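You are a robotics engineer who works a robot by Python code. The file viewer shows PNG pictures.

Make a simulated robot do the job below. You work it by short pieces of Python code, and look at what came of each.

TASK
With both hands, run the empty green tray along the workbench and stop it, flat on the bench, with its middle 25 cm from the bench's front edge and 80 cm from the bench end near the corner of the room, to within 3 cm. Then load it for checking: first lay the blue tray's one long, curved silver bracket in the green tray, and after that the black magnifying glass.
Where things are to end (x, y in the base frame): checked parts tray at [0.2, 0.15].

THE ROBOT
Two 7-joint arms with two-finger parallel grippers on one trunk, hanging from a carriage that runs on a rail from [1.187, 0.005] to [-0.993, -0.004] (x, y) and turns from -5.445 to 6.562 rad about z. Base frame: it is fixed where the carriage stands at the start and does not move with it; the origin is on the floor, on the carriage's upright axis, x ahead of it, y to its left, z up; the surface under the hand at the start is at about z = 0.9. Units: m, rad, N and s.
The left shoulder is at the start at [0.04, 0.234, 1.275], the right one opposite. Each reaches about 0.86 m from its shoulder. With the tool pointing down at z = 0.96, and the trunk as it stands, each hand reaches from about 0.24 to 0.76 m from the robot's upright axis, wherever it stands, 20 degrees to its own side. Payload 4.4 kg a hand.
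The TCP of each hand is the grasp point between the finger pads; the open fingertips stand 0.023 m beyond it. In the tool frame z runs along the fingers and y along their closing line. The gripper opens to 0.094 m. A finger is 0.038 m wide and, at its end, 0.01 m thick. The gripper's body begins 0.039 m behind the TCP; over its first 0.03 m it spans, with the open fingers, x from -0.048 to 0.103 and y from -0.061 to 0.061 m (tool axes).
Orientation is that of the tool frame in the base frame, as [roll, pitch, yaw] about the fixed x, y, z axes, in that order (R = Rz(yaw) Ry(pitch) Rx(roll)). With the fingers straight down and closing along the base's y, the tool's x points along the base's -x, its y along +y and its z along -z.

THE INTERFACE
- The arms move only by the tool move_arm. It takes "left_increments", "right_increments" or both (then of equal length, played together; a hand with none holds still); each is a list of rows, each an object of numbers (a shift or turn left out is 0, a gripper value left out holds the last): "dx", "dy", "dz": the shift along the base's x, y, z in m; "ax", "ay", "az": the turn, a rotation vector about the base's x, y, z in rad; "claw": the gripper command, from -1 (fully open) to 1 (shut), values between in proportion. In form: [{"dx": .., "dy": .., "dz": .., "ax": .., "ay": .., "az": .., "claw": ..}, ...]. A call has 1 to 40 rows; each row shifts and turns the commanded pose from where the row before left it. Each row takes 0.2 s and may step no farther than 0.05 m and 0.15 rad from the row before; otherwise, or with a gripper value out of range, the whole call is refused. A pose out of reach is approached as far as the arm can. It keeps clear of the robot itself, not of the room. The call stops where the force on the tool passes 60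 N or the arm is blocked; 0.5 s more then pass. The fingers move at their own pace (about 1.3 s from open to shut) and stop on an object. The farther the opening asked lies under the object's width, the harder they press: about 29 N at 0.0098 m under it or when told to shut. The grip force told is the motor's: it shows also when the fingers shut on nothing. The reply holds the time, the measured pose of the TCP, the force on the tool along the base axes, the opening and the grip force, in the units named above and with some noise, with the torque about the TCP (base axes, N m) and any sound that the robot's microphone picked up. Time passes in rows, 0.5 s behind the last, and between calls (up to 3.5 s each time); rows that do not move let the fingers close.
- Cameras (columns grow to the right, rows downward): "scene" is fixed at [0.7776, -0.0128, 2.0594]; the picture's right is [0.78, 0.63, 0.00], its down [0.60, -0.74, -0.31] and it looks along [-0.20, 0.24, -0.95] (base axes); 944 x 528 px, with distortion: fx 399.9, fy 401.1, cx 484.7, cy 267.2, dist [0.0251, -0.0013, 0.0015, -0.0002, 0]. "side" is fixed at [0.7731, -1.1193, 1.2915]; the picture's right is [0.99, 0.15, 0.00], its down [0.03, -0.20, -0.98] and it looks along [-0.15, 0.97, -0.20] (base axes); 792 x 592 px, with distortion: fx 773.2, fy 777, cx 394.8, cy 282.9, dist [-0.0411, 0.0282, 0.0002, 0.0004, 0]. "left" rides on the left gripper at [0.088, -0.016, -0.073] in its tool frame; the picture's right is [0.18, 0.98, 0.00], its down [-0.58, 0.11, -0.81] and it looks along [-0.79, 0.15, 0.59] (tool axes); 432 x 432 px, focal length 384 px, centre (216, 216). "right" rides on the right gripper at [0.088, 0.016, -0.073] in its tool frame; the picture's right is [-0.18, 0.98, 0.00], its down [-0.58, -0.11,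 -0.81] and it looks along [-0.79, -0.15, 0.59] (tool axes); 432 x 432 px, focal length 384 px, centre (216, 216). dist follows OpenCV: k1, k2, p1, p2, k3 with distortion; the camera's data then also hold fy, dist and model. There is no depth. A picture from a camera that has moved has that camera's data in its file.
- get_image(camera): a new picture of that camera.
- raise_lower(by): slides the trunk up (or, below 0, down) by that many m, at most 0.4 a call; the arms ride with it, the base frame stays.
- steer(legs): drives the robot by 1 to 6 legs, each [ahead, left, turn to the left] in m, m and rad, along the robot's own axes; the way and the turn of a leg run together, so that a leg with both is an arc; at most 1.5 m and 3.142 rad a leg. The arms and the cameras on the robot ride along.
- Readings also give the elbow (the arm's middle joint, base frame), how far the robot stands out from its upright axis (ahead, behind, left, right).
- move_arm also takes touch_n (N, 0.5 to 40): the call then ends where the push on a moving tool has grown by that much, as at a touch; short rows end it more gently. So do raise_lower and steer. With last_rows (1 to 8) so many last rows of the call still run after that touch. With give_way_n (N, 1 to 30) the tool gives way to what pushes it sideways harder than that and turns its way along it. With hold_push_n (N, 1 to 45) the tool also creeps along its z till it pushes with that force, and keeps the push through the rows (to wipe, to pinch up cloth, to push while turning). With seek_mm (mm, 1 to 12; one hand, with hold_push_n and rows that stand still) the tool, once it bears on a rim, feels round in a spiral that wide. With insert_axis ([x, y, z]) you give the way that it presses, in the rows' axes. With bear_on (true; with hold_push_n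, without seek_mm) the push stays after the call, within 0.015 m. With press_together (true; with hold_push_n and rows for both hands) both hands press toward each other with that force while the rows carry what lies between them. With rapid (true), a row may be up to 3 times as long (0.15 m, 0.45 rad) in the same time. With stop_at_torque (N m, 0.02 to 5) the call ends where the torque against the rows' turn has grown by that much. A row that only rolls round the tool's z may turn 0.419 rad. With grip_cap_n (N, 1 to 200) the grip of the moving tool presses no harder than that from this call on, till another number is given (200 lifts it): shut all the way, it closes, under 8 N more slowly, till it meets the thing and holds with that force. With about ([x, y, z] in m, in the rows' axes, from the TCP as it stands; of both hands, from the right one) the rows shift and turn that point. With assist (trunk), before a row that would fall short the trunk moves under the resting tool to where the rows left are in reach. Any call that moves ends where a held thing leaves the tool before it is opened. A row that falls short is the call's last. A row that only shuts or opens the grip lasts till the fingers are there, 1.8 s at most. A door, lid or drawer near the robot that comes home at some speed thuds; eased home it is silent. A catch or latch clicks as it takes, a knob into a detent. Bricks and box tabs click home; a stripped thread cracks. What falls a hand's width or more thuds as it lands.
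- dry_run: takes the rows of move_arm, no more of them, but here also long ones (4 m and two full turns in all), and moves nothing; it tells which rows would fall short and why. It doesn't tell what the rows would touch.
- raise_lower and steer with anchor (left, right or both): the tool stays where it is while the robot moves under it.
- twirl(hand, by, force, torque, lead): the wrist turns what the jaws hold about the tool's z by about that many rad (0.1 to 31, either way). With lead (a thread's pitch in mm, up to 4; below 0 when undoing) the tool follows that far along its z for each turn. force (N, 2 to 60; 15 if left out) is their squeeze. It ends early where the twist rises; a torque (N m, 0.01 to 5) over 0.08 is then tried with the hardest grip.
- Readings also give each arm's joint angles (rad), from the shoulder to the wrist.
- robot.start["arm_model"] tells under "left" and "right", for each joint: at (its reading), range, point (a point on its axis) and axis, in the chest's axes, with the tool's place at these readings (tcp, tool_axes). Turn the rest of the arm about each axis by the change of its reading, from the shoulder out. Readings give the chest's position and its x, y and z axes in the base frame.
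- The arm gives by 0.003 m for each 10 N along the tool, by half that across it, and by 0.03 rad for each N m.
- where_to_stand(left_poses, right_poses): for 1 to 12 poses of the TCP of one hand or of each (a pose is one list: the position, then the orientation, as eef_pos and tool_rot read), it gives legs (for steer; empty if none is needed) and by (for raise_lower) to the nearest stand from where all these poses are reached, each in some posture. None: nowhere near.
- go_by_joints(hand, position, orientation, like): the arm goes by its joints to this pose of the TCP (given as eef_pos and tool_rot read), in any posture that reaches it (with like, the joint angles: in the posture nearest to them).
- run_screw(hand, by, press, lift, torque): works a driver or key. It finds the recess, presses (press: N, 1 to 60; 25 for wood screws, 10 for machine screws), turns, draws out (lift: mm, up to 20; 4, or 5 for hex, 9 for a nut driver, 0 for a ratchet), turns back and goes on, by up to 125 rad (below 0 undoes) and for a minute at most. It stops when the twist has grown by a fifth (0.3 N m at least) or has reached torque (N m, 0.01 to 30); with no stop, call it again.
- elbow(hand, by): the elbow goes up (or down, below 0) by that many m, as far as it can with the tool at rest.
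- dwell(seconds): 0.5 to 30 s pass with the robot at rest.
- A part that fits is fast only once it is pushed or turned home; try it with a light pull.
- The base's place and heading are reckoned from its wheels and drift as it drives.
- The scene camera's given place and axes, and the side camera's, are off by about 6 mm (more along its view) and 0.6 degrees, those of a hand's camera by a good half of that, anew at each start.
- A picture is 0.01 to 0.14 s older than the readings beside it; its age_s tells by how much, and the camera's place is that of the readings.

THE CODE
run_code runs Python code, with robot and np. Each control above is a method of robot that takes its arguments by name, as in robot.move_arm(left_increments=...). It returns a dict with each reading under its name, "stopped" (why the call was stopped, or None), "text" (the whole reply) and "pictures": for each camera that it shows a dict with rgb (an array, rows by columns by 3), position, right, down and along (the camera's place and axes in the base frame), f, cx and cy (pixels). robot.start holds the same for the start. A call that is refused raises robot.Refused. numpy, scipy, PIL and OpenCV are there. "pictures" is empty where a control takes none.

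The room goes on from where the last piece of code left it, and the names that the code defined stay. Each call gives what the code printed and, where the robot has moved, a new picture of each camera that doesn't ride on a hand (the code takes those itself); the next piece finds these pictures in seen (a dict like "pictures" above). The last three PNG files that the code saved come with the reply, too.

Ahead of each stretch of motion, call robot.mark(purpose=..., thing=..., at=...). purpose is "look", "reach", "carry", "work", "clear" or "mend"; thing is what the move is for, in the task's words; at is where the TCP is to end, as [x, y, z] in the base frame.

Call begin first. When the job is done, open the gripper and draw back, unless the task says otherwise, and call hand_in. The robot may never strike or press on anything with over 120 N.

Request:
begin()

```text
The code runs in /workdir/runs/start0.
time: 0.0
left_eef_pos: [0.3945, 0.4799, 1.2231]
left_tool_rot: [3.141, 0.0, -3.141]
left_wrist_force: [-0.1, -0.5, 0.8]
left_torque: [0.02, 0.0, 0.01]
left_finger_gap: 0.0937
left_grasp_force: 0.1
left_joint angles: [1.548, -0.246, 1.223, 1.955, 1.459, 1.895, 1.417]
left_elbow: [0.4109, 0.1717, 1.2788]
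right_eef_pos: [0.6132, 0.0834, 1.2335]
right_tool_rot: [-3.141, 0.0, -3.141]
right_wrist_force: [0.5, -0.1, -0.2]
right_torque: [-0.01, 0.02, 0.05]
right_finger_gap: 0.0942
right_grasp_force: 0.2
right_joint angles: [1.7, -0.119, -1.389, 0.831, -1.587, 1.78, -2.182]
right_elbow: [0.406, -0.1573, 1.3291]
trunk travel left (down, up): [-0.412, 0.358]
robot x, y, heading: [-0.0005, -0.0012, -0.0]
stands out: [0.666, 0.094, 0.541, 0.298]
chest position: [0.0007, 0.0006, 1.2766]
chest axes: [[1.0, 0.0, 0.0], [0.0, 1.0, 0.0], [0.0, 0.0, 1.0]]
at 0 s; pictures: scene, side
```

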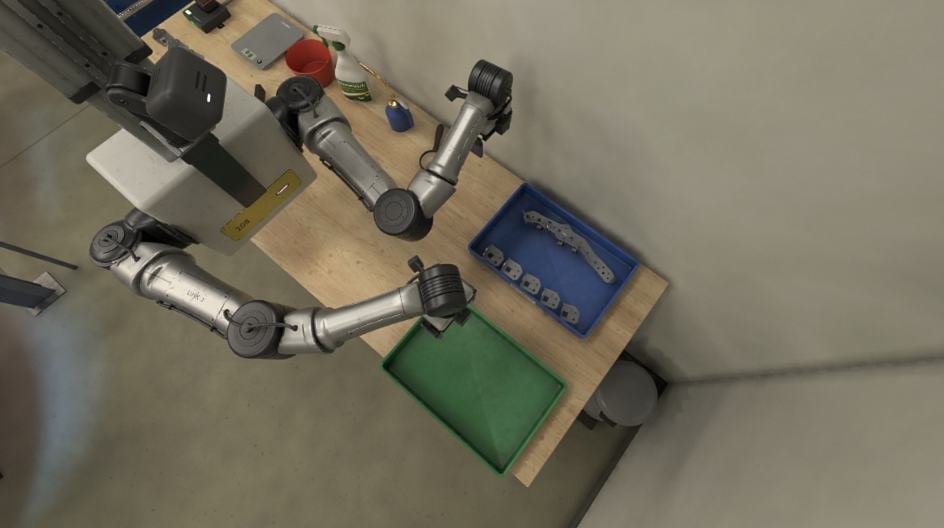

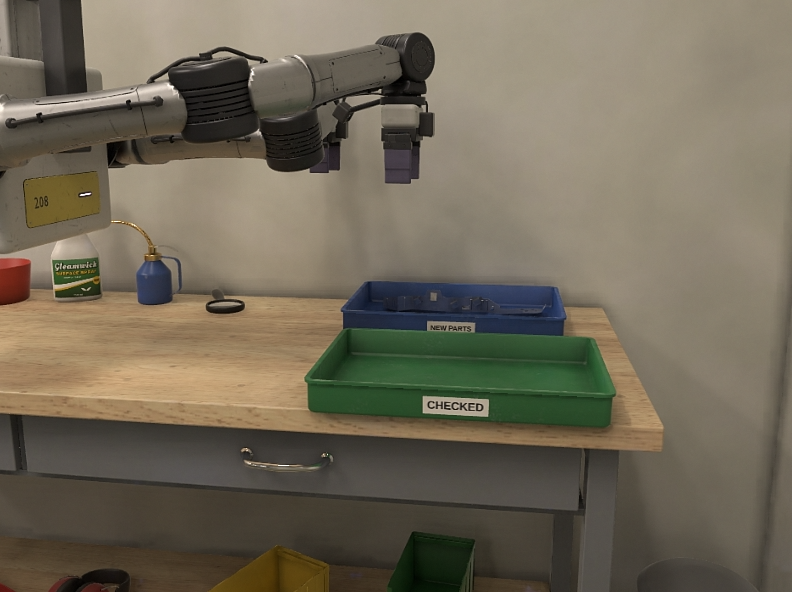

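```python
import json, cv2
from PIL import Image
s=robot.start
for k,v in s.items():
    if k not in('pictures','text'): print(k, v)
for k,p in s['pictures'].items():
    print(k,{a:b for a,b in p.items() if a!='rgb'})
pics={}
for c in ['scene','side','left','right']:
    r=robot.get_image(camera=c)
    pics[c]=r['pictures'][c]
    print(c,{a:b for a,b in pics[c].items() if a!='rgb'})
Image.fromarray(np.hstack([pics['left']['rgb'],pics['right']['rgb']])).resize((1728,864),Image.LANCZOS).save('hands.png')
Image.fromarray(pics['scene']['rgb'][100:528,340:700]).resize((1080,1284),Image.LANCZOS).save('sc.png')
Image.fromarray(pics['side']['rgb'][220:480,120:700]).resize((1740,780),Image.LANCZOS).save('si.png')
```

```text
stopped None
time 0.0
left_eef_pos [0.3945, 0.4799, 1.2231]
left_tool_rot [3.141, 0.0, -3.141]
left_wrist_force [-0.1, -0.5, 0.8]
left_torque [0.02, 0.0, 0.01]
left_finger_gap 0.0937
left_grasp_force 0.1
left_joint angles [1.548, -0.246, 1.223, 1.955, 1.459, 1.895, 1.417]
left_elbow [0.4109, 0.1717, 1.2788]
right_eef_pos [0.6132, 0.0834, 1.2335]
right_tool_rot [-3.141, 0.0, -3.141]
right_wrist_force [0.5, -0.1, -0.2]
right_torque [-0.01, 0.02, 0.05]
right_finger_gap 0.0942
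right_grasp_force 0.2
right_joint angles [1.7, -0.119, -1.389, 0.831, -1.587, 1.78, -2.182]
right_elbow [0.406, -0.1573, 1.3291]
trunk travel left (down, up) [-0.412, 0.358]
robot x, y, heading [-0.0005, -0.0012, -0.0]
stands out [0.666, 0.094, 0.541, 0.298]
chest position [0.0007, 0.0006, 1.2766]
chest axes [[1.0, 0.0, 0.0], [0.0, 1.0, 0.0], [0.0, 0.0, 1.0]]
arm_model {'left': {'at': [1.54828, -0.24592, 1.22278, 1.95564, 1.45892, 1.8956, 1.41721], 'range': [[-1.15192, 2.96706], [-0.40143, 2.56563], [-2.56563, 2.56563], [0.03491, 2.51327], [-2.86234, 2.86234], [-2.00713, 2.00713], [-3.00197, 3.00197]], 'point': [[0.04, 0.1614, 0.0], [0.04, 0.2343, 0.0], [0.1489, 0.207, -0.0024], [0.4105, 0.1717, 0.0024], [0.4263, 0.2729, 0.0389], [0.3943, 0.4802, 0.1096], [0.3943, 0.4802, 0.0546]], 'axis': [[0.0, -1.0, 0.0], [0.0225, 0.0, 0.9997], [-0.9697, 0.2434, 0.0218], [-0.0619, -0.3308, 0.9417], [0.1449, -0.9365, -0.3194], [-0.9882, -0.1529, 0.0], [0.0001, -0.0003, 1.0]], 'slides': [False, False, False, False, False, False, False], 'tcp': [0.3943, 0.4802, -0.0524], 'tool_axes': [[-1.0, 0.0, 0.0001], [0.0, 1.0, 0.0003], [-0.0001, 0.0003, -1.0]]}, 'right': {'at': [1.70065, -0.11868, -1.38946, 0.8313, -1.5865, 1.77989, -2.18166], 'range': [[-1.15192, 2.96706], [-0.40143, 2.56563], [-2.56563, 2.56563], [0.03491, 2.51327], [-2.86234, 2.86234], [-2.00713, 2.00713], [-3.00197, 3.00197]], 'point': [[0.04, -0.1614, 0.0], [0.04, -0.2344, 0.0], [0.1506, -0.2211, 0.0145], [0.4044, -0.1595, 0.0533], [0.4885, -0.0939, 0.0744], [0.6127, 0.0835, 0.1204], [0.6127, 0.0835, 0.0654]], 'axis': [[0.0, -1.0, 0.0], [0.1295, 0.0, -0.9916], [0.9846, 0.1183, 0.1286], [-0.1062, -0.1791, 0.9781], [0.561, 0.8014, 0.2076], [-0.8192, 0.5735, 0.0], [0.0, 0.0001, -1.0]], 'slides': [False, False, False, False, False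, False, False], 'tcp': [0.6127, 0.0835, -0.0416], 'tool_axes': [[-1.0, 0.0, 0.0], [0.0, 1.0, 0.0001], [0.0, 0.0001, -1.0]]}}
scene {'position': array([ 0.7776, -0.0128,  2.0594]), 'right': array([0.775, 0.632, 0.   ]), 'down': array([ 0.6004, -0.7363, -0.3119]), 'along': array([-0.1971,  0.2417, -0.9501]), 'f': 399.9, 'cx': 484.7, 'cy': 267.2, 'fy': 401.1, 'dist': array([ 0.0251, -0.0013,  0.0015, -0.0002,  0.    ]), 'model': 'radial', 'age_s': 0.089}
right {'position': array([0.5242, 0.1003, 1.3067]), 'right': array([ 0.184 ,  0.9829, -0.0023]), 'down': array([ 0.5819, -0.107 ,  0.8062]), 'along': array([ 0.7921, -0.1497, -0.5917]), 'f': 383.7, 'cx': 216.0, 'cy': 216.0, 'age_s': 0.098}
left {'position': array([0.3058, 0.4639, 1.2958]), 'right': array([-1.848e-01,  9.828e-01,  2.000e-04]), 'down': array([0.5811, 0.1091, 0.8065]), 'along': array([ 0.7926,  0.1491, -0.5913]), 'f': 383.7, 'cx': 216.0, 'cy': 216.0, 'age_s': 0.105}
side {'position': array([ 0.7731, -1.1193,  1.2915]), 'right': array([0.9889, 0.1485, 0.    ]), 'down': array([ 0.0296, -0.1972, -0.9799]), 'along': array([-0.1455,  0.969 , -0.1995]), 'f': 773.2, 'cx': 394.8, 'cy': 282.9, 'fy': 777.0, 'dist': array([-0.0411,  0.0282,  0.0002,  0.0004,  0.    ]), 'model': 'radial', 'age_s': 0.11}
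scene {'position': array([ 0.7776, -0.0128,  2.0594]), 'right': array([0.775, 0.632, 0.   ]), 'down': array([ 0.6004, -0.7363, -0.3119]), 'along': array([-0.1971,  0.2417, -0.9501]), 'f': 399.9, 'cx': 484.7, 'cy': 267.2, 'fy': 401.1, 'dist': array([ 0.0251, -0.0013,  0.0015, -0.0002,  0.    ]), 'model': 'radial', 'age_s': 0.089}
side {'position': array([ 0.7731, -1.1193,  1.2915]), 'right': array([0.9889, 0.1485, 0.    ]), 'down': array([ 0.0296, -0.1972, -0.9799]), 'along': array([-0.1455,  0.969 , -0.1995]), 'f': 773.2, 'cx': 394.8, 'cy': 282.9, 'fy': 777.0, 'dist': array([-0.0411,  0.0282,  0.0002,  0.0004,  0.    ]), 'model': 'radial', 'age_s': 0.11}
left {'position': array([0.3058, 0.4639, 1.2958]), 'right': array([-1.848e-01,  9.828e-01,  2.000e-04]), 'down': array([0.5811, 0.1091, 0.8065]), 'along': array([ 0.7926,  0.1491, -0.5913]), 'f': 383.7, 'cx': 216.0, 'cy': 216.0, 'age_s': 0.105}
right {'position': array([0.5242, 0.1003, 1.3067]), 'right': array([ 0.184 ,  0.9829, -0.0023]), 'down': array([ 0.5819, -0.107 ,  0.8062]), 'along': array([ 0.7921, -0.1497, -0.5917]), 'f': 383.7, 'cx': 216.0, 'cy': 216.0, 'age_s': 0.098}
at 0 s; pictures: hands.png, sc.png, si.png
```

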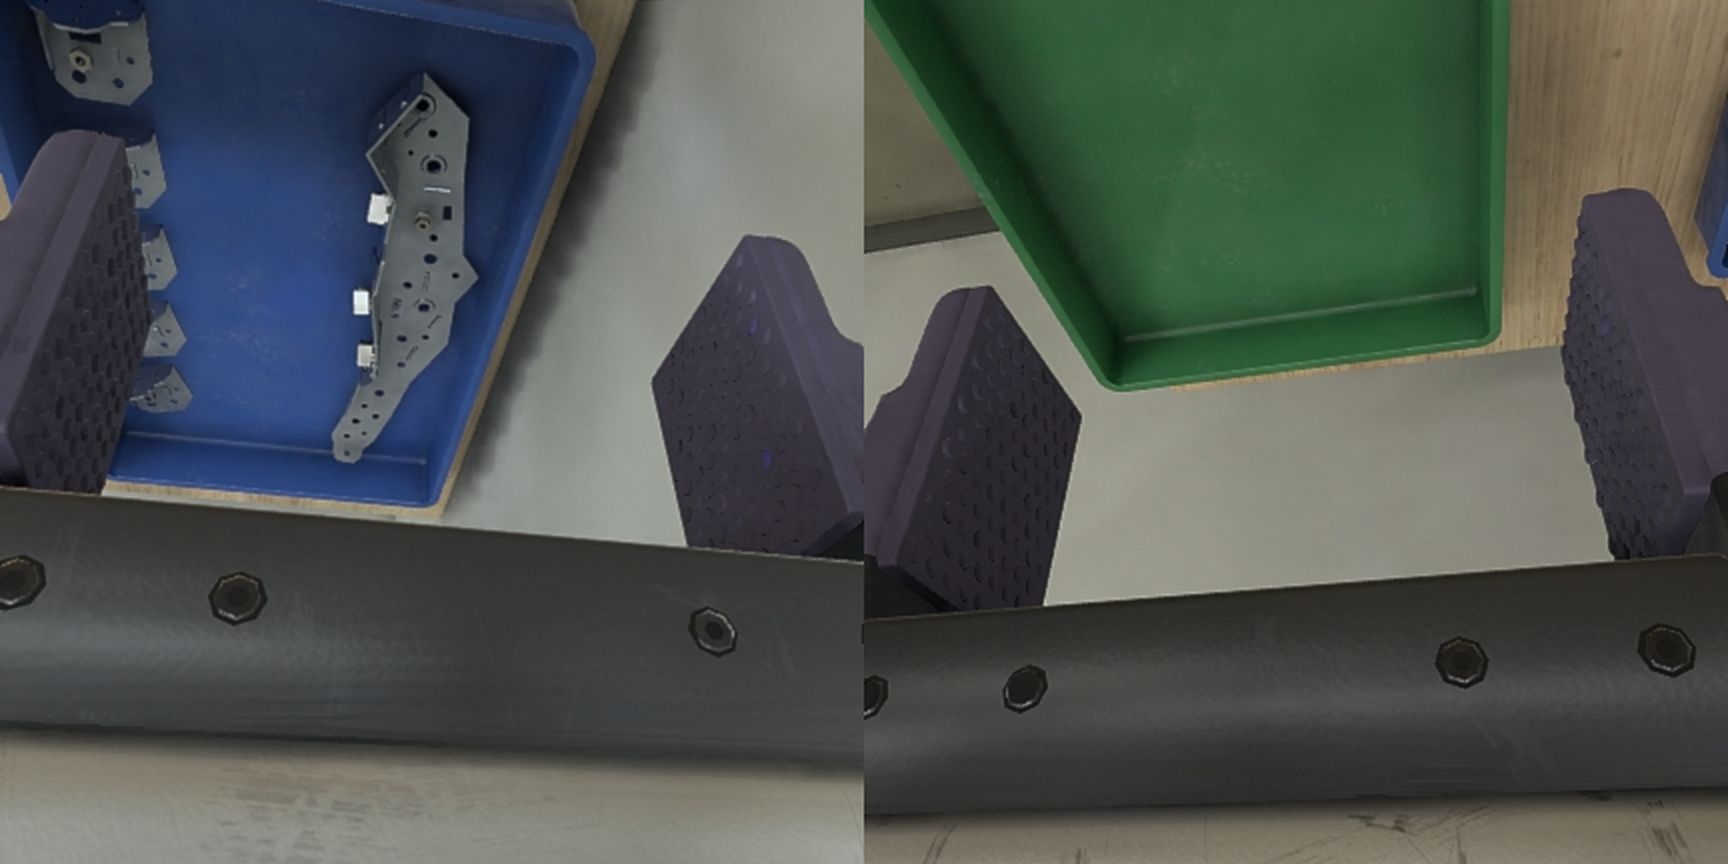

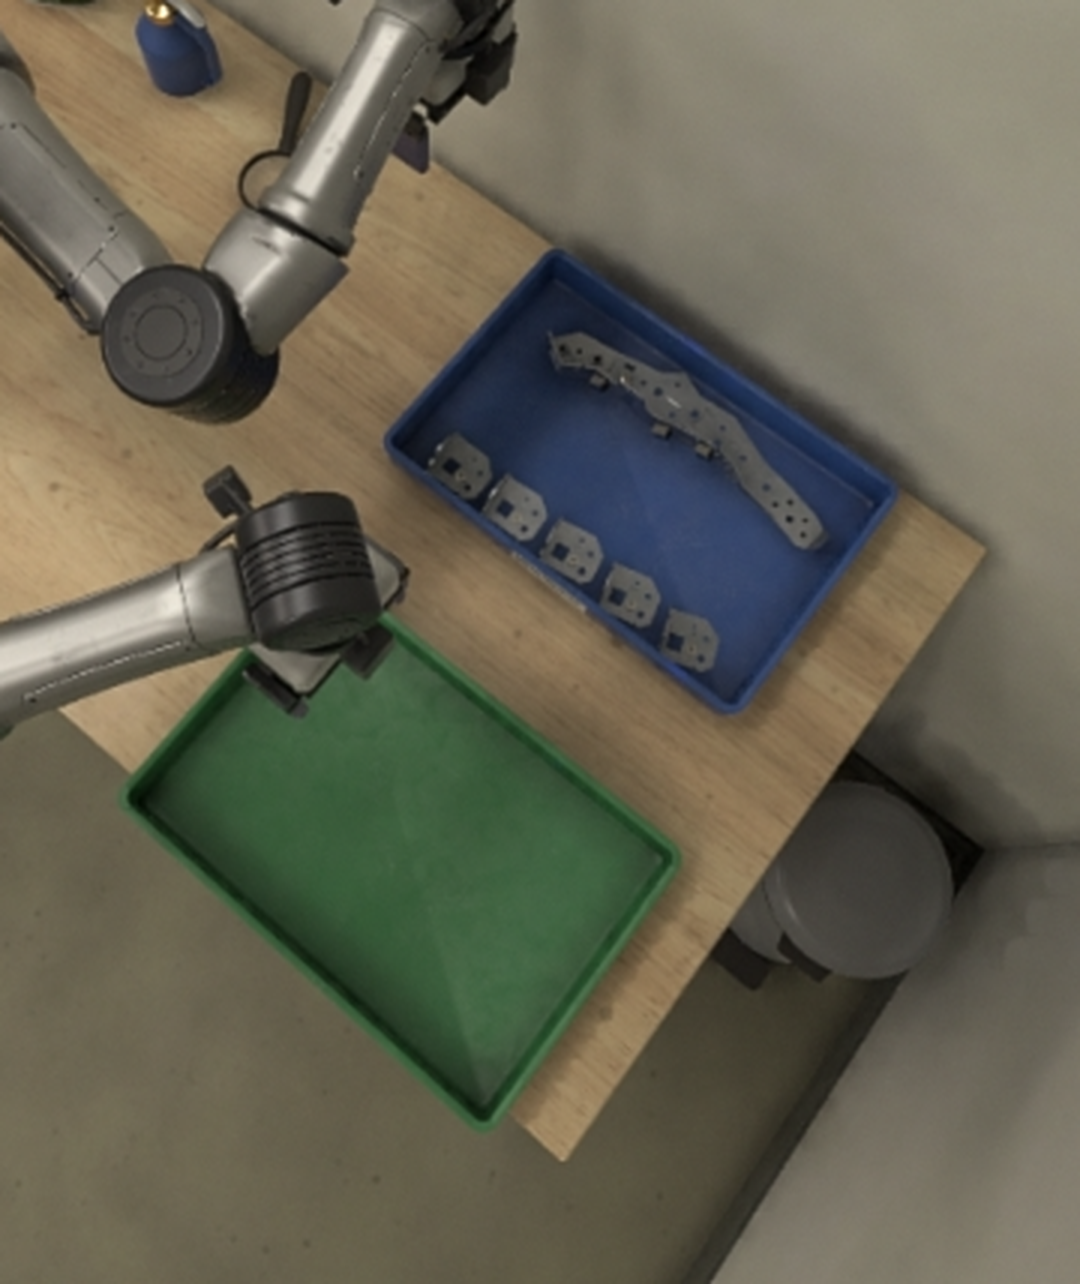

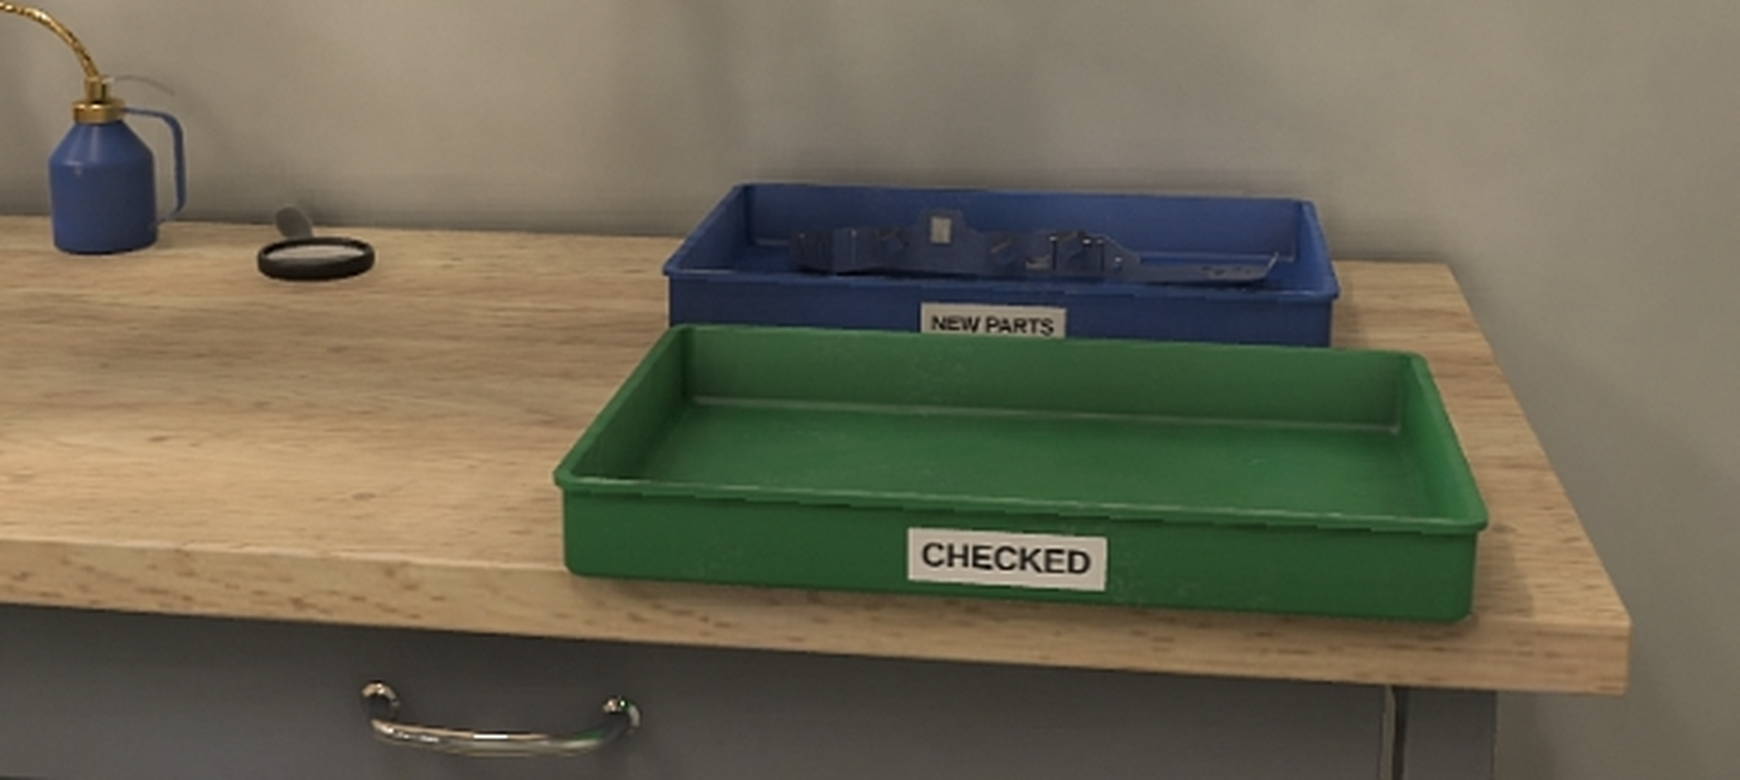

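```python
from scipy.spatial.transform import Rotation as Rot
np.set_printoptions(precision=4,suppress=True)
def ray(p,u,v):
    K=np.array([[p['f'],0,p['cx']],[0,p.get('fy',p['f']),p['cy']],[0,0,1.]])
    d=np.array(p.get('dist',np.zeros(5)),float)
    x,y=cv2.undistortPoints(np.array([[[u,v]]],float),K,d)[0,0]
    r=x*np.array(p['right'])+y*np.array(p['down'])+np.array(p['along'])
    return np.array(p['position']),r/np.linalg.norm(r)
def onz(p,u,v,z):
    o,r=ray(p,u,v); return o+r*(z-o[2])/r[2]
def proj(p,P):
    P=np.atleast_2d(P)-np.array(p['position'])
    c=np.stack([P@p['right'],P@p['down'],P@p['along']],1)
    K=np.array([[p['f'],0,p['cx']],[0,p.get('fy',p['f']),p['cy']],[0,0,1.]])
    d=np.array(p.get('dist',np.zeros(5)),float)
    return cv2.projectPoints(c,np.zeros(3),np.zeros(3),K,d)[0][:,0]
def tri(*obs):
    A=np.zeros((3,3));b=np.zeros(3);rs=[]
    for p,u,v in obs:
        o,r=ray(p,u,v);M=np.eye(3)-np.outer(r,r);A+=M;b+=M@o;rs.append((o,M))
    X=np.linalg.solve(A,b)
    return X,[round(float(np.linalg.norm(M@(X-o))),4) for o,M in rs]
sc,si,L0,R0=pics['scene'],pics['side'],pics['left'],pics['right']
S=lambda u,v:(sc,340+(u+.5)/3-.5,100+(v+.5)/3-.5)
D=lambda u,v:(si,120+(u+.5)/3-.5,220+(v+.5)/3-.5)
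print('bench FR',tri(S(565,1162),D(1630,625)))
print('bench BR',tri(S(987,548),D(1449,264)))
print('green FL',tri(S(118,798),D(552,478)))
print('green FR',tri(S(485,1135),D(1492,524)))
print('green BR',tri(S(686,857),D(1424,353)))
print('green BL', onz(*D(672,324),0.955))
print('blue FL',tri(S(381,443),D(662,270)))
print('blue FR',tri(S(733,718),D(1341,293)))
print('blue BR',tri(S(900,487),D(1312,200)))
print('blue BL',tri(S(553,247),D(737,183)))
print('mag lens',tri(S(270,182),D(316,253)))
print('mag handle end',tri(S(303,76),D(288,213)))
print('oil',onz(*D(105,250),.9))
def crop(p,u0,v0,u1,v1,k,name,pts=None):
    im=Image.fromarray(p['rgb'][v0:v1,u0:u1]).resize(((u1-u0)*k,(v1-v0)*k),Image.BICUBIC)
    a=np.array(im)
    if pts is not None:
        for q in proj(p,np.array(pts)):
            cv2.circle(a,(int((q[0]-u0+.5)*k),int((q[1]-v0+.5)*k)),3,(255,0,0),-1)
    Image.fromarray(a).save(name)
crop(sc,60,0,540,380,3,'a.png')
crop(si,0,0,460,340,3,'b.png')
crop(L0,140,20,270,250,6,'c.png')
```

```text
bench FR (array([ 0.9909, -0.1053,  0.8972]), [0.0066, 0.0066])
bench BR (array([0.9883, 0.5957, 0.8975]), [0.0066, 0.0066])
green FL (array([ 0.4991, -0.1266,  0.9474]), [0.0028, 0.0028])
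green FR (array([ 0.9216, -0.1279,  0.9486]), [0.0034, 0.0034])
green BR (array([0.9224, 0.1556, 0.9477]), [0.005, 0.005])
green BL [0.4981 0.1267 0.955 ]
blue FL (array([0.4616, 0.284 , 0.9468]), [0.0043, 0.0043])
blue FR (array([0.8852, 0.282 , 0.9491]), [0.0049, 0.0049])
blue BR (array([0.8835, 0.5697, 0.9473]), [0.0049, 0.0049])
blue BL (array([0.4586, 0.5663, 0.9466]), [0.006, 0.006])
mag lens (array([0.1622, 0.4524, 0.9094]), [0.0008, 0.0008])
mag handle end (array([0.0946, 0.5801, 0.9086]), [0.0046, 0.0046])
oil [-0.0156  0.4778  0.9   ]
at 0 s; pictures: a.png, b.png, c.png
```

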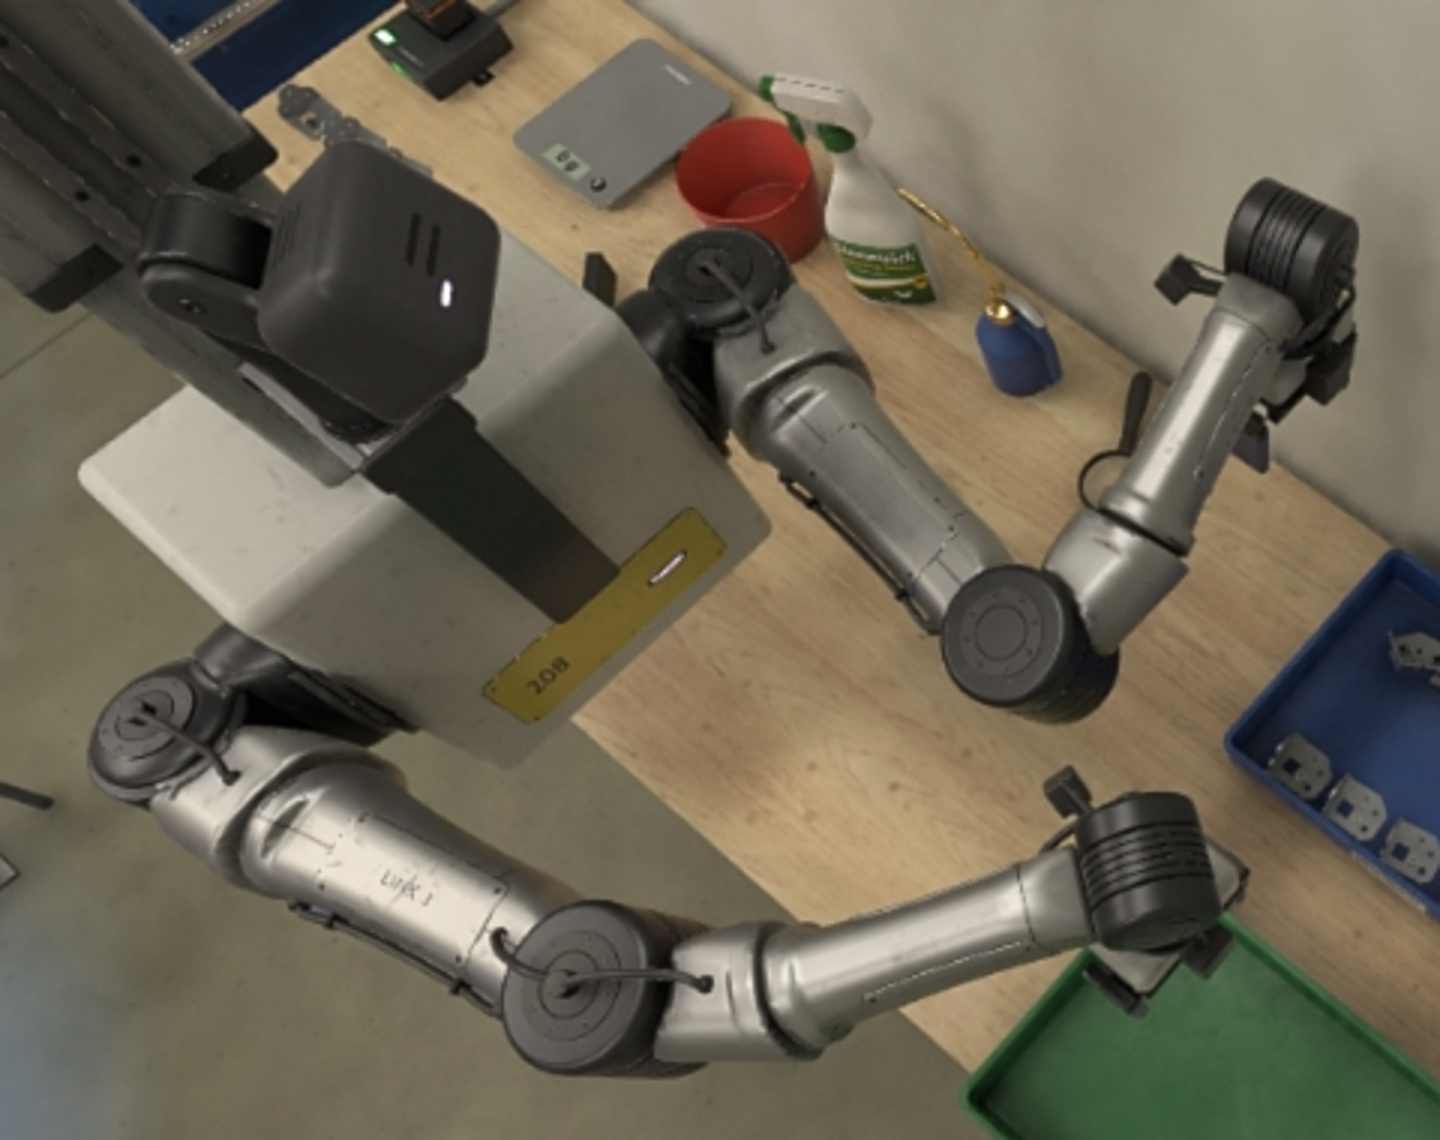

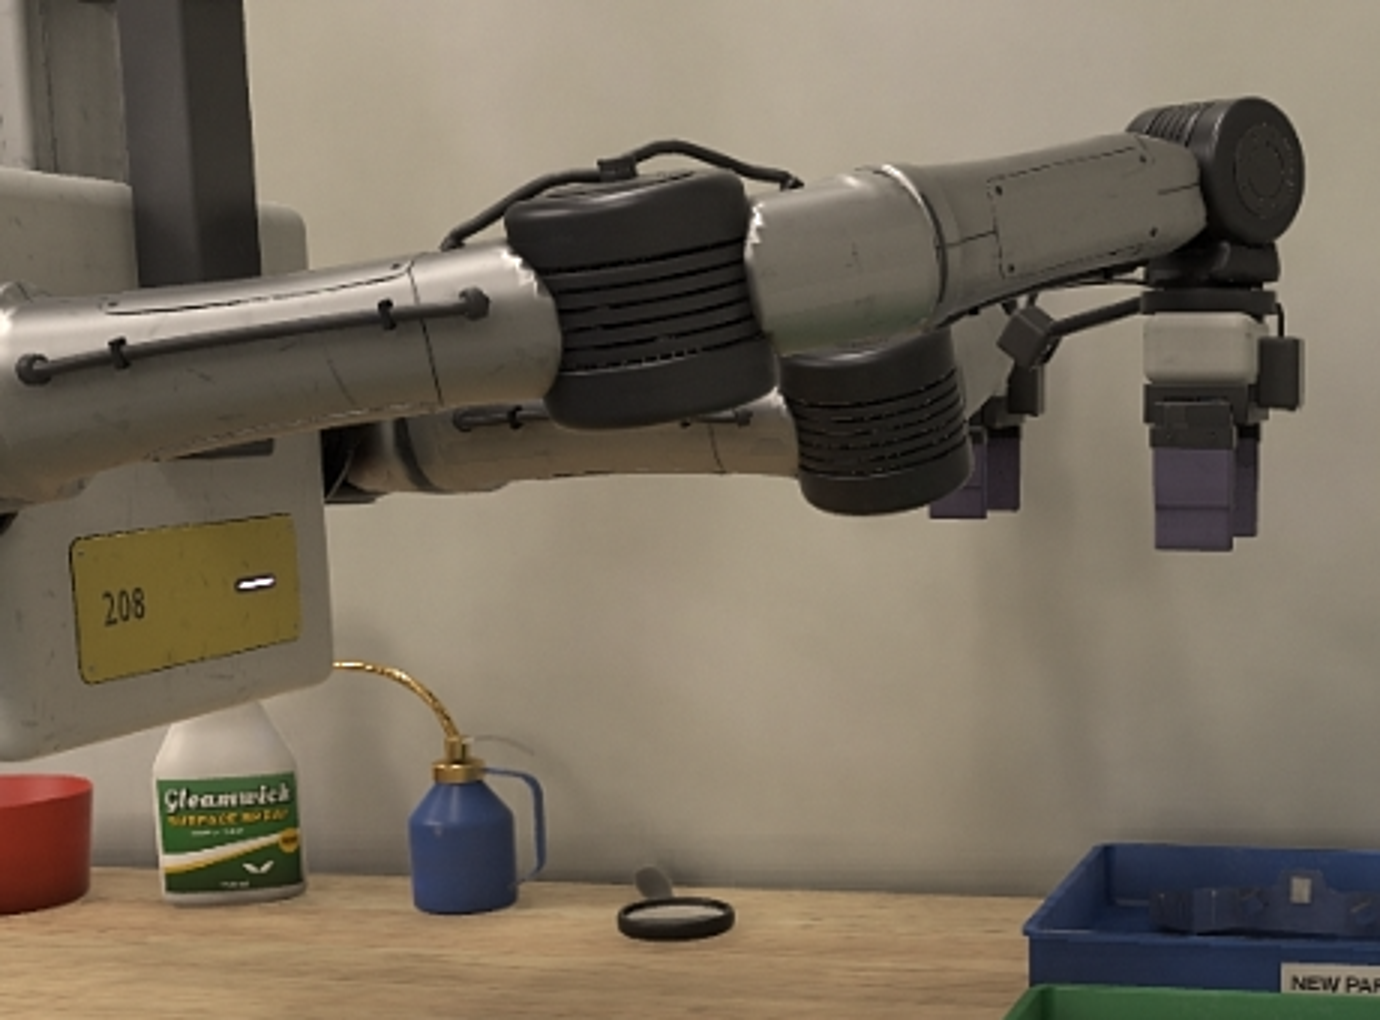

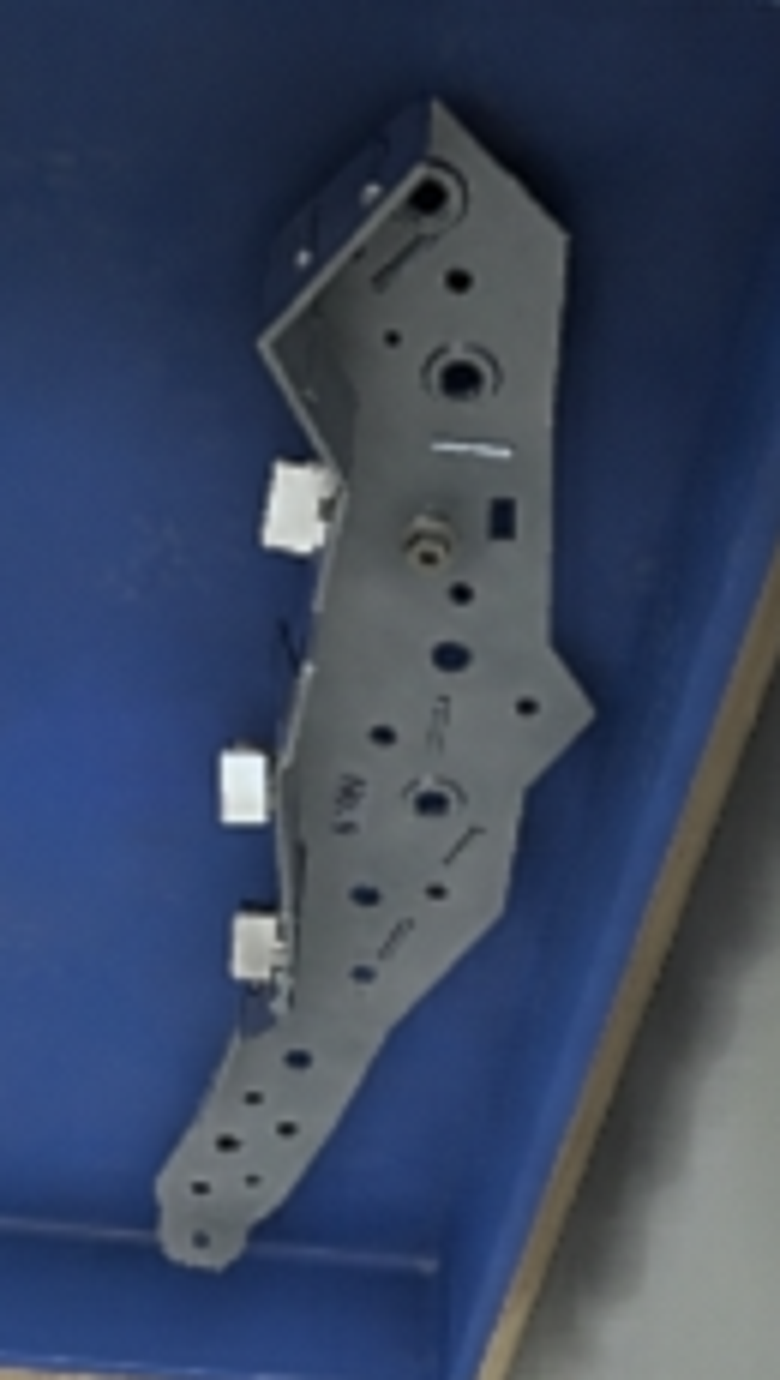

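```python
from scipy.optimize import least_squares
AM=s['arm_model']
def fk(h,q):
    m=AM[h];R=np.eye(3);t=np.zeros(3);pts=[]
    for i in range(7):
        p=np.array(m['point'][i]);a=np.array(m['axis'][i]);a=a/np.linalg.norm(a)
        pts.append(R@p+t)
        Ri=Rot.from_rotvec(a*(q[i]-m['at'][i])).as_matrix()
        t=R@(p-Ri@p)+t;R=R@Ri
    return R@np.array(m['tcp'])+t,R@np.array(m['tool_axes']).T,np.array(pts)
DOWN=np.diag([-1.,1,-1])
def Rz(a):return Rot.from_rotvec([0,0,a]).as_matrix()
def ik(h,P,R,q0,chest,wmid=0.0):
    rg=np.array(AM[h]['range']);mid=rg.mean(1);hw=(rg[:,1]-rg[:,0])/2
    def f(q):
        p,r,_=fk(h,q)
        return np.r_[(p+chest-P)*100,Rot.from_matrix(r@R.T).as_rotvec()*30,(q-q0)*.3,wmid*((q-mid)/hw)**3]
    o=least_squares(f,np.clip(q0,rg[:,0]+1e-3,rg[:,1]-1e-3),bounds=(rg[:,0],rg[:,1]))
    p,r,pts=fk(h,o.x)
    return o.x,np.linalg.norm(p+chest-P),pts[3]+chest,np.min(np.minimum(o.x-rg[:,0],rg[:,1]-o.x))
def sim(h,way,chest,q):
    p0,r0,_=fk(h,q);p0=p0+chest;y0=0
    for nm,P,yaw in way:
        P=np.array(P);n=max(2,int(np.linalg.norm(P-p0)/.05))
        for k in range(1,n+1):
            q,e,el,mg=ik(h,p0+(P-p0)*k/n,Rz(y0+(yaw-y0)*k/n)@DOWN,q,chest,.15)
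        print('  ',h,nm,q.round(2),'err %.3f'%e,'elbow',el.round(2),'margin %.2f'%mg)
        p0,y0=P,yaw
for bx,hh in [(0.18,0.22),(0.2,0.25)]:
    ch=np.array([bx,0,1.276+hh]);print(bx,hh)
    sim('left',[('up',[.3945+bx,.48,1.223],0),('grip',[.72,.157,.945],0),('end',[.2,.29,.945],0),('lift',[.2,.29,1.05],0),('br',[.64,.47,.93],0),('brup',[.64,.47,1.03],0),('brpl',[.18,.08,.93],0),('mag',[.12,.53,.925],-1.08),('magpl',[.16,.22,.93],0)],ch,np.array(AM['left']['at']))
    sim('right',[('up',[.613+bx,.083,1.233],0),('grip',[.72,-.12,.945],0),('end',[.2,.01,.945],0),('park',[.3,-.2,1.08],0)],ch,np.array(AM['right']['at']))
o=[np.pi,0,np.pi]
r=robot.where_to_stand(left_poses=[[.72,.157,.945]+o,[.2,.29,.945]+o,[.64,.47,.93]+o,[.18,.08,.93]+o,[.12,.53,.925,np.pi,0,np.pi-1.08]],right_poses=[[.72,-.12,.945]+o,[.2,.01,.945]+o,[.3,-.2,1.08]+o,[.3,-.2,1.08]+o,[.3,-.2,1.08]+o])
print(r)
print(robot.dry_run(left_increments=[dict(dx=.2,dy=-.32,dz=-.2)],right_increments=[dict(dy=-.2,dz=-.2)]))
print('black thing',onz(sc,260,92,.9),'spray',onz(si,77,300,.9),tri((sc,335,32),(si,72,170)))
```

```text
0.18 0.22
   left up [ 1.36 -0.3   1.67  1.95  1.82  1.5   1.47] err 0.000 elbow [0.58 0.15 1.42] margin 0.10
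   left grip [ 1.31 -0.4   2.57  1.03  1.07  0.53  2.67] err 0.003 elbow [0.55 0.1  1.38] margin 0.00
   left end [ 0.78 -0.37  2.57  2.13  2.86  1.3   0.73] err 0.018 elbow [0.45 0.12 1.22] margin 0.00
   left lift [ 0.86 -0.38  2.57  2.47  2.86  1.58  0.65] err 0.016 elbow [0.47 0.11 1.24] margin 0.00
   left br [ 1.12 -0.03  2.2   1.11  1.77  0.83  1.83] err 0.000 elbow [0.55 0.25 1.32] margin 0.37
   left brup [ 1.32 -0.13  2.14  1.43  1.79  0.96  1.69] err 0.000 elbow [0.58 0.21 1.39] margin 0.28
   left brpl [ 0.59 -0.4   2.57  1.86  2.86  1.36  0.78] err 0.168 elbow [0.39 0.1  1.19] margin 0.00
   left mag [ 0.42  0.13  2.37  1.68  2.76  1.47 -0.34] err 0.000 elbow [0.35 0.3  1.15] margin 0.10
   left magpl [ 0.67 -0.4   2.57  2.04  2.86  1.33  0.76] err 0.058 elbow [0.42 0.1  1.2 ] margin 0.00
   right up [ 1.42 -0.1  -1.63  0.86 -1.66  1.44 -2.17] err 0.000 elbow [ 0.59 -0.17  1.44] margin 0.30
   right grip [ 1.01  0.28 -1.8   1.01 -1.88  0.99 -2.25] err 0.000 elbow [ 0.53 -0.31  1.29] margin 0.68
   right end [ 0.44  0.16 -2.13  1.9  -2.85  1.53 -1.01] err 0.000 elbow [ 0.37 -0.27  1.15] margin 0.01
   right park [ 0.83  0.86 -2.17  2.51 -2.8   1.43 -1.22] err 0.011 elbow [ 0.4  -0.5   1.31] margin 0.00
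0.2 0.25
   left up [ 1.34 -0.29  1.73  1.92  1.86  1.44  1.47] err 0.000 elbow [0.6  0.16 1.44] margin 0.11
   left grip [ 1.25 -0.4   2.57  1.02  1.11  0.48  2.64] err 0.000 elbow [0.56 0.1  1.39] margin 0.00
   left end [ 0.71 -0.34  2.57  2.01  2.86  1.26  0.73] err 0.020 elbow [0.45 0.13 1.24] margin 0.00
   left lift [ 0.79 -0.36  2.57  2.37  2.86  1.54  0.65] err 0.021 elbow [0.47 0.12 1.26] margin 0.00
   left br [ 1.05 -0.01  2.2   1.06  1.83  0.81  1.81] err 0.000 elbow [0.56 0.25 1.32] margin 0.37
   left brup [ 1.25 -0.12  2.14  1.42  1.86  0.94  1.65] err 0.000 elbow [0.59 0.22 1.39] margin 0.28
   left brpl [ 0.52 -0.4   2.57  1.69  2.86  1.22  0.81] err 0.155 elbow [0.39 0.1  1.21] margin 0.00
   left mag [ 0.36  0.15  2.42  1.56  2.79  1.39 -0.35] err 0.000 elbow [0.35 0.31 1.17] margin 0.07
   left magpl [ 0.61 -0.4   2.57  1.93  2.86  1.24  0.78] err 0.050 elbow [0.42 0.1  1.22] margin 0.00
   right up [ 1.38 -0.12 -1.65  0.81 -1.67  1.4  -2.19] err 0.000 elbow [ 0.6  -0.16  1.45] margin 0.28
   right grip [ 0.96  0.26 -1.82  0.98 -1.91  0.94 -2.24] err 0.000 elbow [ 0.54 -0.3   1.31] margin 0.67
   right end [ 0.43  0.12 -2.21  1.8  -2.86  1.44 -0.94] err 0.000 elbow [ 0.38 -0.25  1.18] margin 0.00
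   right park [ 0.93  0.73 -2.39  2.47 -2.86  1.38 -1.03] err 0.003 elbow [ 0.46 -0.47  1.33] margin 0.00
{'stopped': None, 'text': 'legs: [[0.371, 0.0015, 0.0], [0.0, 0.0, 0.262]]\nby: 0.2', 'legs': [[0.371, 0.0015, 0.0], [0.0, 0.0, 0.262]], 'by': 0.2, 'pictures': {}}
{'stopped': None, 'text': 'left hand would fall short: row 1 (row 1: joint 2, 3 at its end (1 is at the shoulder); short by 0.165 m and 0.0 rad; the last pose is in reach with the trunk moved by 0.05 m; with assist the robot looks for a place from which the rows are in reach)', 'left hand would fall short': 'row 1 (row 1: joint 2, 3 at its end (1 is at the shoulder); short by 0.165 m and 0.0 rad; the last pose is in reach with the trunk moved by 0.05 m; with assist the robot looks for a place from which the rows are in reach)', 'pictures': {}}
black thing [-0.4848  0.2847  0.9   ] spray [-0.2076  0.4794  0.9   ] (array([-0.1818,  0.479 ,  1.1892]), [0.0123, 0.0123])
at 0 s; pictures: scene, side
```

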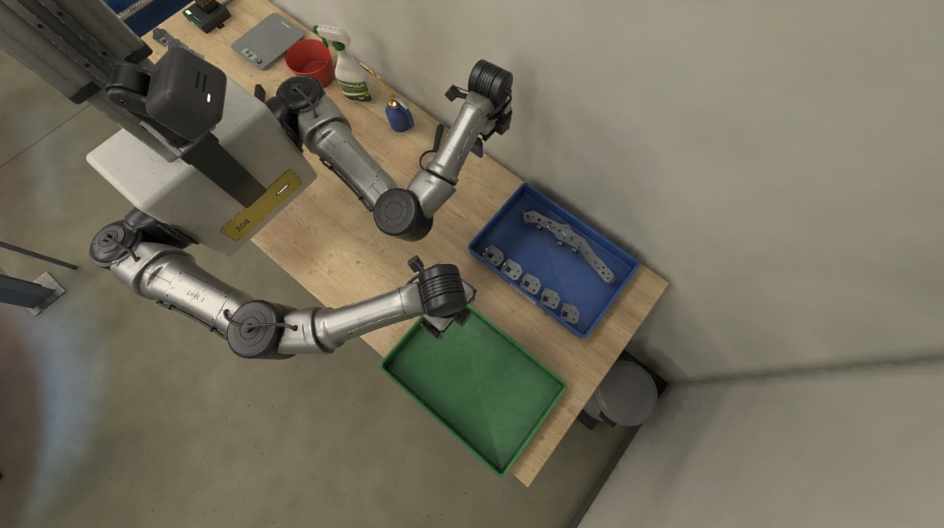

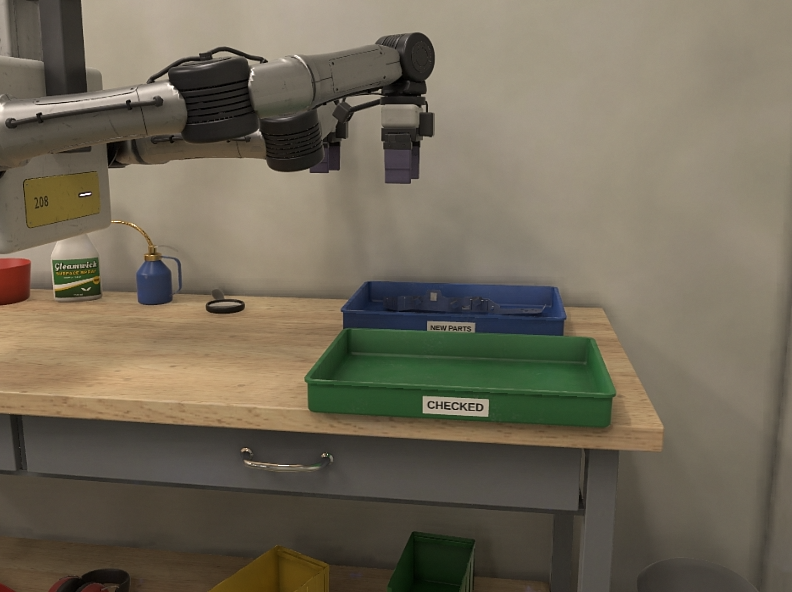

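```python
def sim2(h,way,chest,q,w=.15):
    nm,P,yaw=way[0];p0=np.array(P);y0=yaw
    for _ in range(3): q,e,el,mg=ik(h,p0,Rz(yaw)@DOWN,np.array(q,float),chest,0)
    for nm,P,yaw in way:
        P=np.array(P);n=max(1,int(np.linalg.norm(P-p0)/.04))
        for k in range(1,n+1):
            q,e,el,mg=ik(h,p0+(P-p0)*k/n,Rz(y0+(yaw-y0)*k/n)@DOWN,q,chest,w)
        print('  ',h,nm,q.round(2),'err %.3f'%e,'elbow',el.round(2),'margin %.2f'%mg)
        p0,y0=P,yaw
LW=[('pre',[.70,.157,1.03],0),('grip',[.70,.157,.945],0),('end',[.18,.29,.945],0),('lift',[.2,.29,1.02],0),('br',[.63,.47,.93],0),('brup',[.63,.47,1.02],0),('brpl',[.18,.08,.93],0),('mag',[.12,.53,.925],-1.08),('magpl',[.16,.22,.93],0)]
RW=[('pre',[.70,-.12,1.03],0),('grip',[.70,-.12,.945],0),('end',[.18,.01,.945],0),('park',[.25,-.2,1.05],0)]
for bx,hh in [(0.2,0.25)]:
  ch=np.array([bx,0,1.276+hh])
  for q3 in (-.4,-.9,-1.4):
    print(bx,hh,q3)
    sim2('left',LW,ch,[.7,.1,q3,1.2,q3,1.4,-1.57],0.0)
    sim2('right',RW,ch,[.7,.1,q3,1.2,q3,1.4,-1.57],0.0)
```

```text
0.2 0.25 -0.4
   left pre [ 0.84  0.51 -1.4   1.41 -2.18  1.28 -2.2 ] err 0.000 elbow [0.5  0.39 1.3 ] margin 0.69
   left grip [ 0.76  0.39 -1.43  1.12 -2.2   1.1  -2.31] err 0.000 elbow [0.49 0.35 1.27] margin 0.66
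   left end [-1.07  0.33 -0.02  2.01 -2.86  0.93 -3.  ] err 0.012 elbow [-0.05  0.36  1.33] margin 0.00
   left lift [-1.15  0.31  0.07  2.27 -2.86  1.12 -3.  ] err 0.011 elbow [-0.07  0.35  1.35] margin 0.00
   left br [ 0.34  0.78 -0.76  1.1  -2.18  1.05 -3.  ] err 0.000 elbow [0.36 0.48 1.27] margin 0.00
   left brup [ 0.32  0.95 -0.72  1.43 -2.14  1.21 -2.86] err 0.000 elbow [0.34 0.53 1.31] margin 0.14
   left brpl [ 0.61  0.1  -2.57  1.88 -2.86  1.32 -0.61] err 0.004 elbow [0.43 0.25 1.2 ] margin 0.00
   left mag [-0.59  1.28 -1.04  1.53 -2.86  0.18 -3.  ] err 0.020 elbow [0.18 0.59 1.41] margin 0.00
   left magpl [-1.05  0.28 -0.11  1.95 -2.86  0.87 -3.  ] err 0.027 elbow [-0.06  0.33  1.32] margin 0.00
   right pre [ 0.87  0.44 -1.45  1.38 -2.17  1.28 -2.14] err 0.000 elbow [ 0.51 -0.36  1.3 ] margin 0.69
   right grip [ 0.78  0.32 -1.47  1.08 -2.2   1.11 -2.26] err 0.000 elbow [ 0.5  -0.32  1.27] margin 0.67
   right end [ 0.43  0.08 -2.27  1.79 -2.86  1.45 -0.87] err 0.000 elbow [ 0.38 -0.24  1.18] margin 0.00
   right park [ 0.93  0.5  -2.57  2.39 -2.86  1.39 -0.78] err 0.016 elbow [ 0.49 -0.4   1.3 ] margin 0.00
0.2 0.25 -0.9
   left pre [ 0.9   0.52 -1.51  1.41 -2.12  1.23 -2.16] err 0.000 elbow [0.51 0.39 1.32] margin 0.74
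   left grip [ 0.81  0.39 -1.53  1.12 -2.14  1.06 -2.28] err 0.000 elbow [0.5  0.35 1.28] margin 0.72
   left end [-1.07  0.33 -0.02  2.01 -2.86  0.93 -3.  ] err 0.012 elbow [-0.05  0.36  1.33] margin 0.00
   left lift [-1.15  0.31  0.07  2.27 -2.86  1.12 -3.  ] err 0.011 elbow [-0.07  0.35  1.35] margin 0.00
   left br [ 0.34  0.78 -0.76  1.1  -2.18  1.05 -3.  ] err 0.000 elbow [0.36 0.48 1.27] margin 0.00
   left brup [ 0.32  0.95 -0.72  1.43 -2.14  1.21 -2.86] err 0.000 elbow [0.34 0.53 1.31] margin 0.14
   left brpl [ 0.61  0.1  -2.57  1.88 -2.86  1.32 -0.61] err 0.004 elbow [0.43 0.25 1.2 ] margin 0.00
   left mag [-0.59  1.28 -1.04  1.53 -2.86  0.18 -3.  ] err 0.020 elbow [0.18 0.59 1.41] margin 0.00
   left magpl [-1.05  0.28 -0.11  1.95 -2.86  0.87 -3.  ] err 0.027 elbow [-0.06  0.33  1.32] margin 0.00
   right pre [ 0.93  0.44 -1.54  1.38 -2.12  1.23 -2.11] err 0.000 elbow [ 0.52 -0.37  1.31] margin 0.74
   right grip [ 0.83  0.32 -1.57  1.08 -2.14  1.07 -2.23] err 0.000 elbow [ 0.51 -0.32  1.28] margin 0.72
   right end [ 0.43  0.08 -2.27  1.79 -2.86  1.45 -0.87] err 0.000 elbow [ 0.38 -0.24  1.18] margin 0.00
   right park [ 0.93  0.5  -2.57  2.39 -2.86  1.39 -0.78] err 0.016 elbow [ 0.49 -0.4   1.3 ] margin 0.00
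0.2 0.25 -1.4
   left pre [ 0.98  0.52 -1.63  1.41 -2.06  1.17 -2.13] err 0.000 elbow [0.52 0.39 1.33] margin 0.80
   left grip [ 0.87  0.39 -1.65  1.12 -2.07  1.01 -2.24] err 0.000 elbow [0.51 0.35 1.29] margin 0.76
   left end [-1.07  0.33 -0.02  2.01 -2.86  0.93 -3.  ] err 0.012 elbow [-0.05  0.36  1.33] margin 0.00
   left lift [-1.15  0.31  0.07  2.27 -2.86  1.12 -3.  ] err 0.011 elbow [-0.07  0.35  1.35] margin 0.00
   left br [ 0.34  0.78 -0.76  1.1  -2.18  1.05 -3.  ] err 0.000 elbow [0.36 0.48 1.27] margin 0.00
   left brup [ 0.32  0.95 -0.72  1.43 -2.14  1.21 -2.86] err 0.000 elbow [0.34 0.53 1.31] margin 0.14
   left brpl [ 0.61  0.1  -2.57  1.88 -2.86  1.32 -0.61] err 0.004 elbow [0.43 0.25 1.2 ] margin 0.00
   left mag [-0.59  1.28 -1.04  1.53 -2.86  0.18 -3.  ] err 0.020 elbow [0.18 0.59 1.41] margin 0.00
   left magpl [-1.05  0.28 -0.11  1.95 -2.86  0.87 -3.  ] err 0.027 elbow [-0.06  0.33  1.32] margin 0.00
   right pre [ 0.99  0.44 -1.65  1.38 -2.06  1.18 -2.08] err 0.000 elbow [ 0.53 -0.36  1.33] margin 0.80
   right grip [ 0.88  0.32 -1.66  1.08 -2.07  1.02 -2.2 ] err 0.000 elbow [ 0.52 -0.32  1.29] margin 0.72
   right end [ 0.43  0.08 -2.27  1.79 -2.86  1.45 -0.87] err 0.000 elbow [ 0.38 -0.24  1.18] margin 0.00
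   right park [ 0.93  0.5  -2.57  2.39 -2.86  1.39 -0.78] err 0.016 elbow [ 0.49 -0.4   1.3 ] margin 0.00
at 0 s; pictures: none, as the robot has not moved
```

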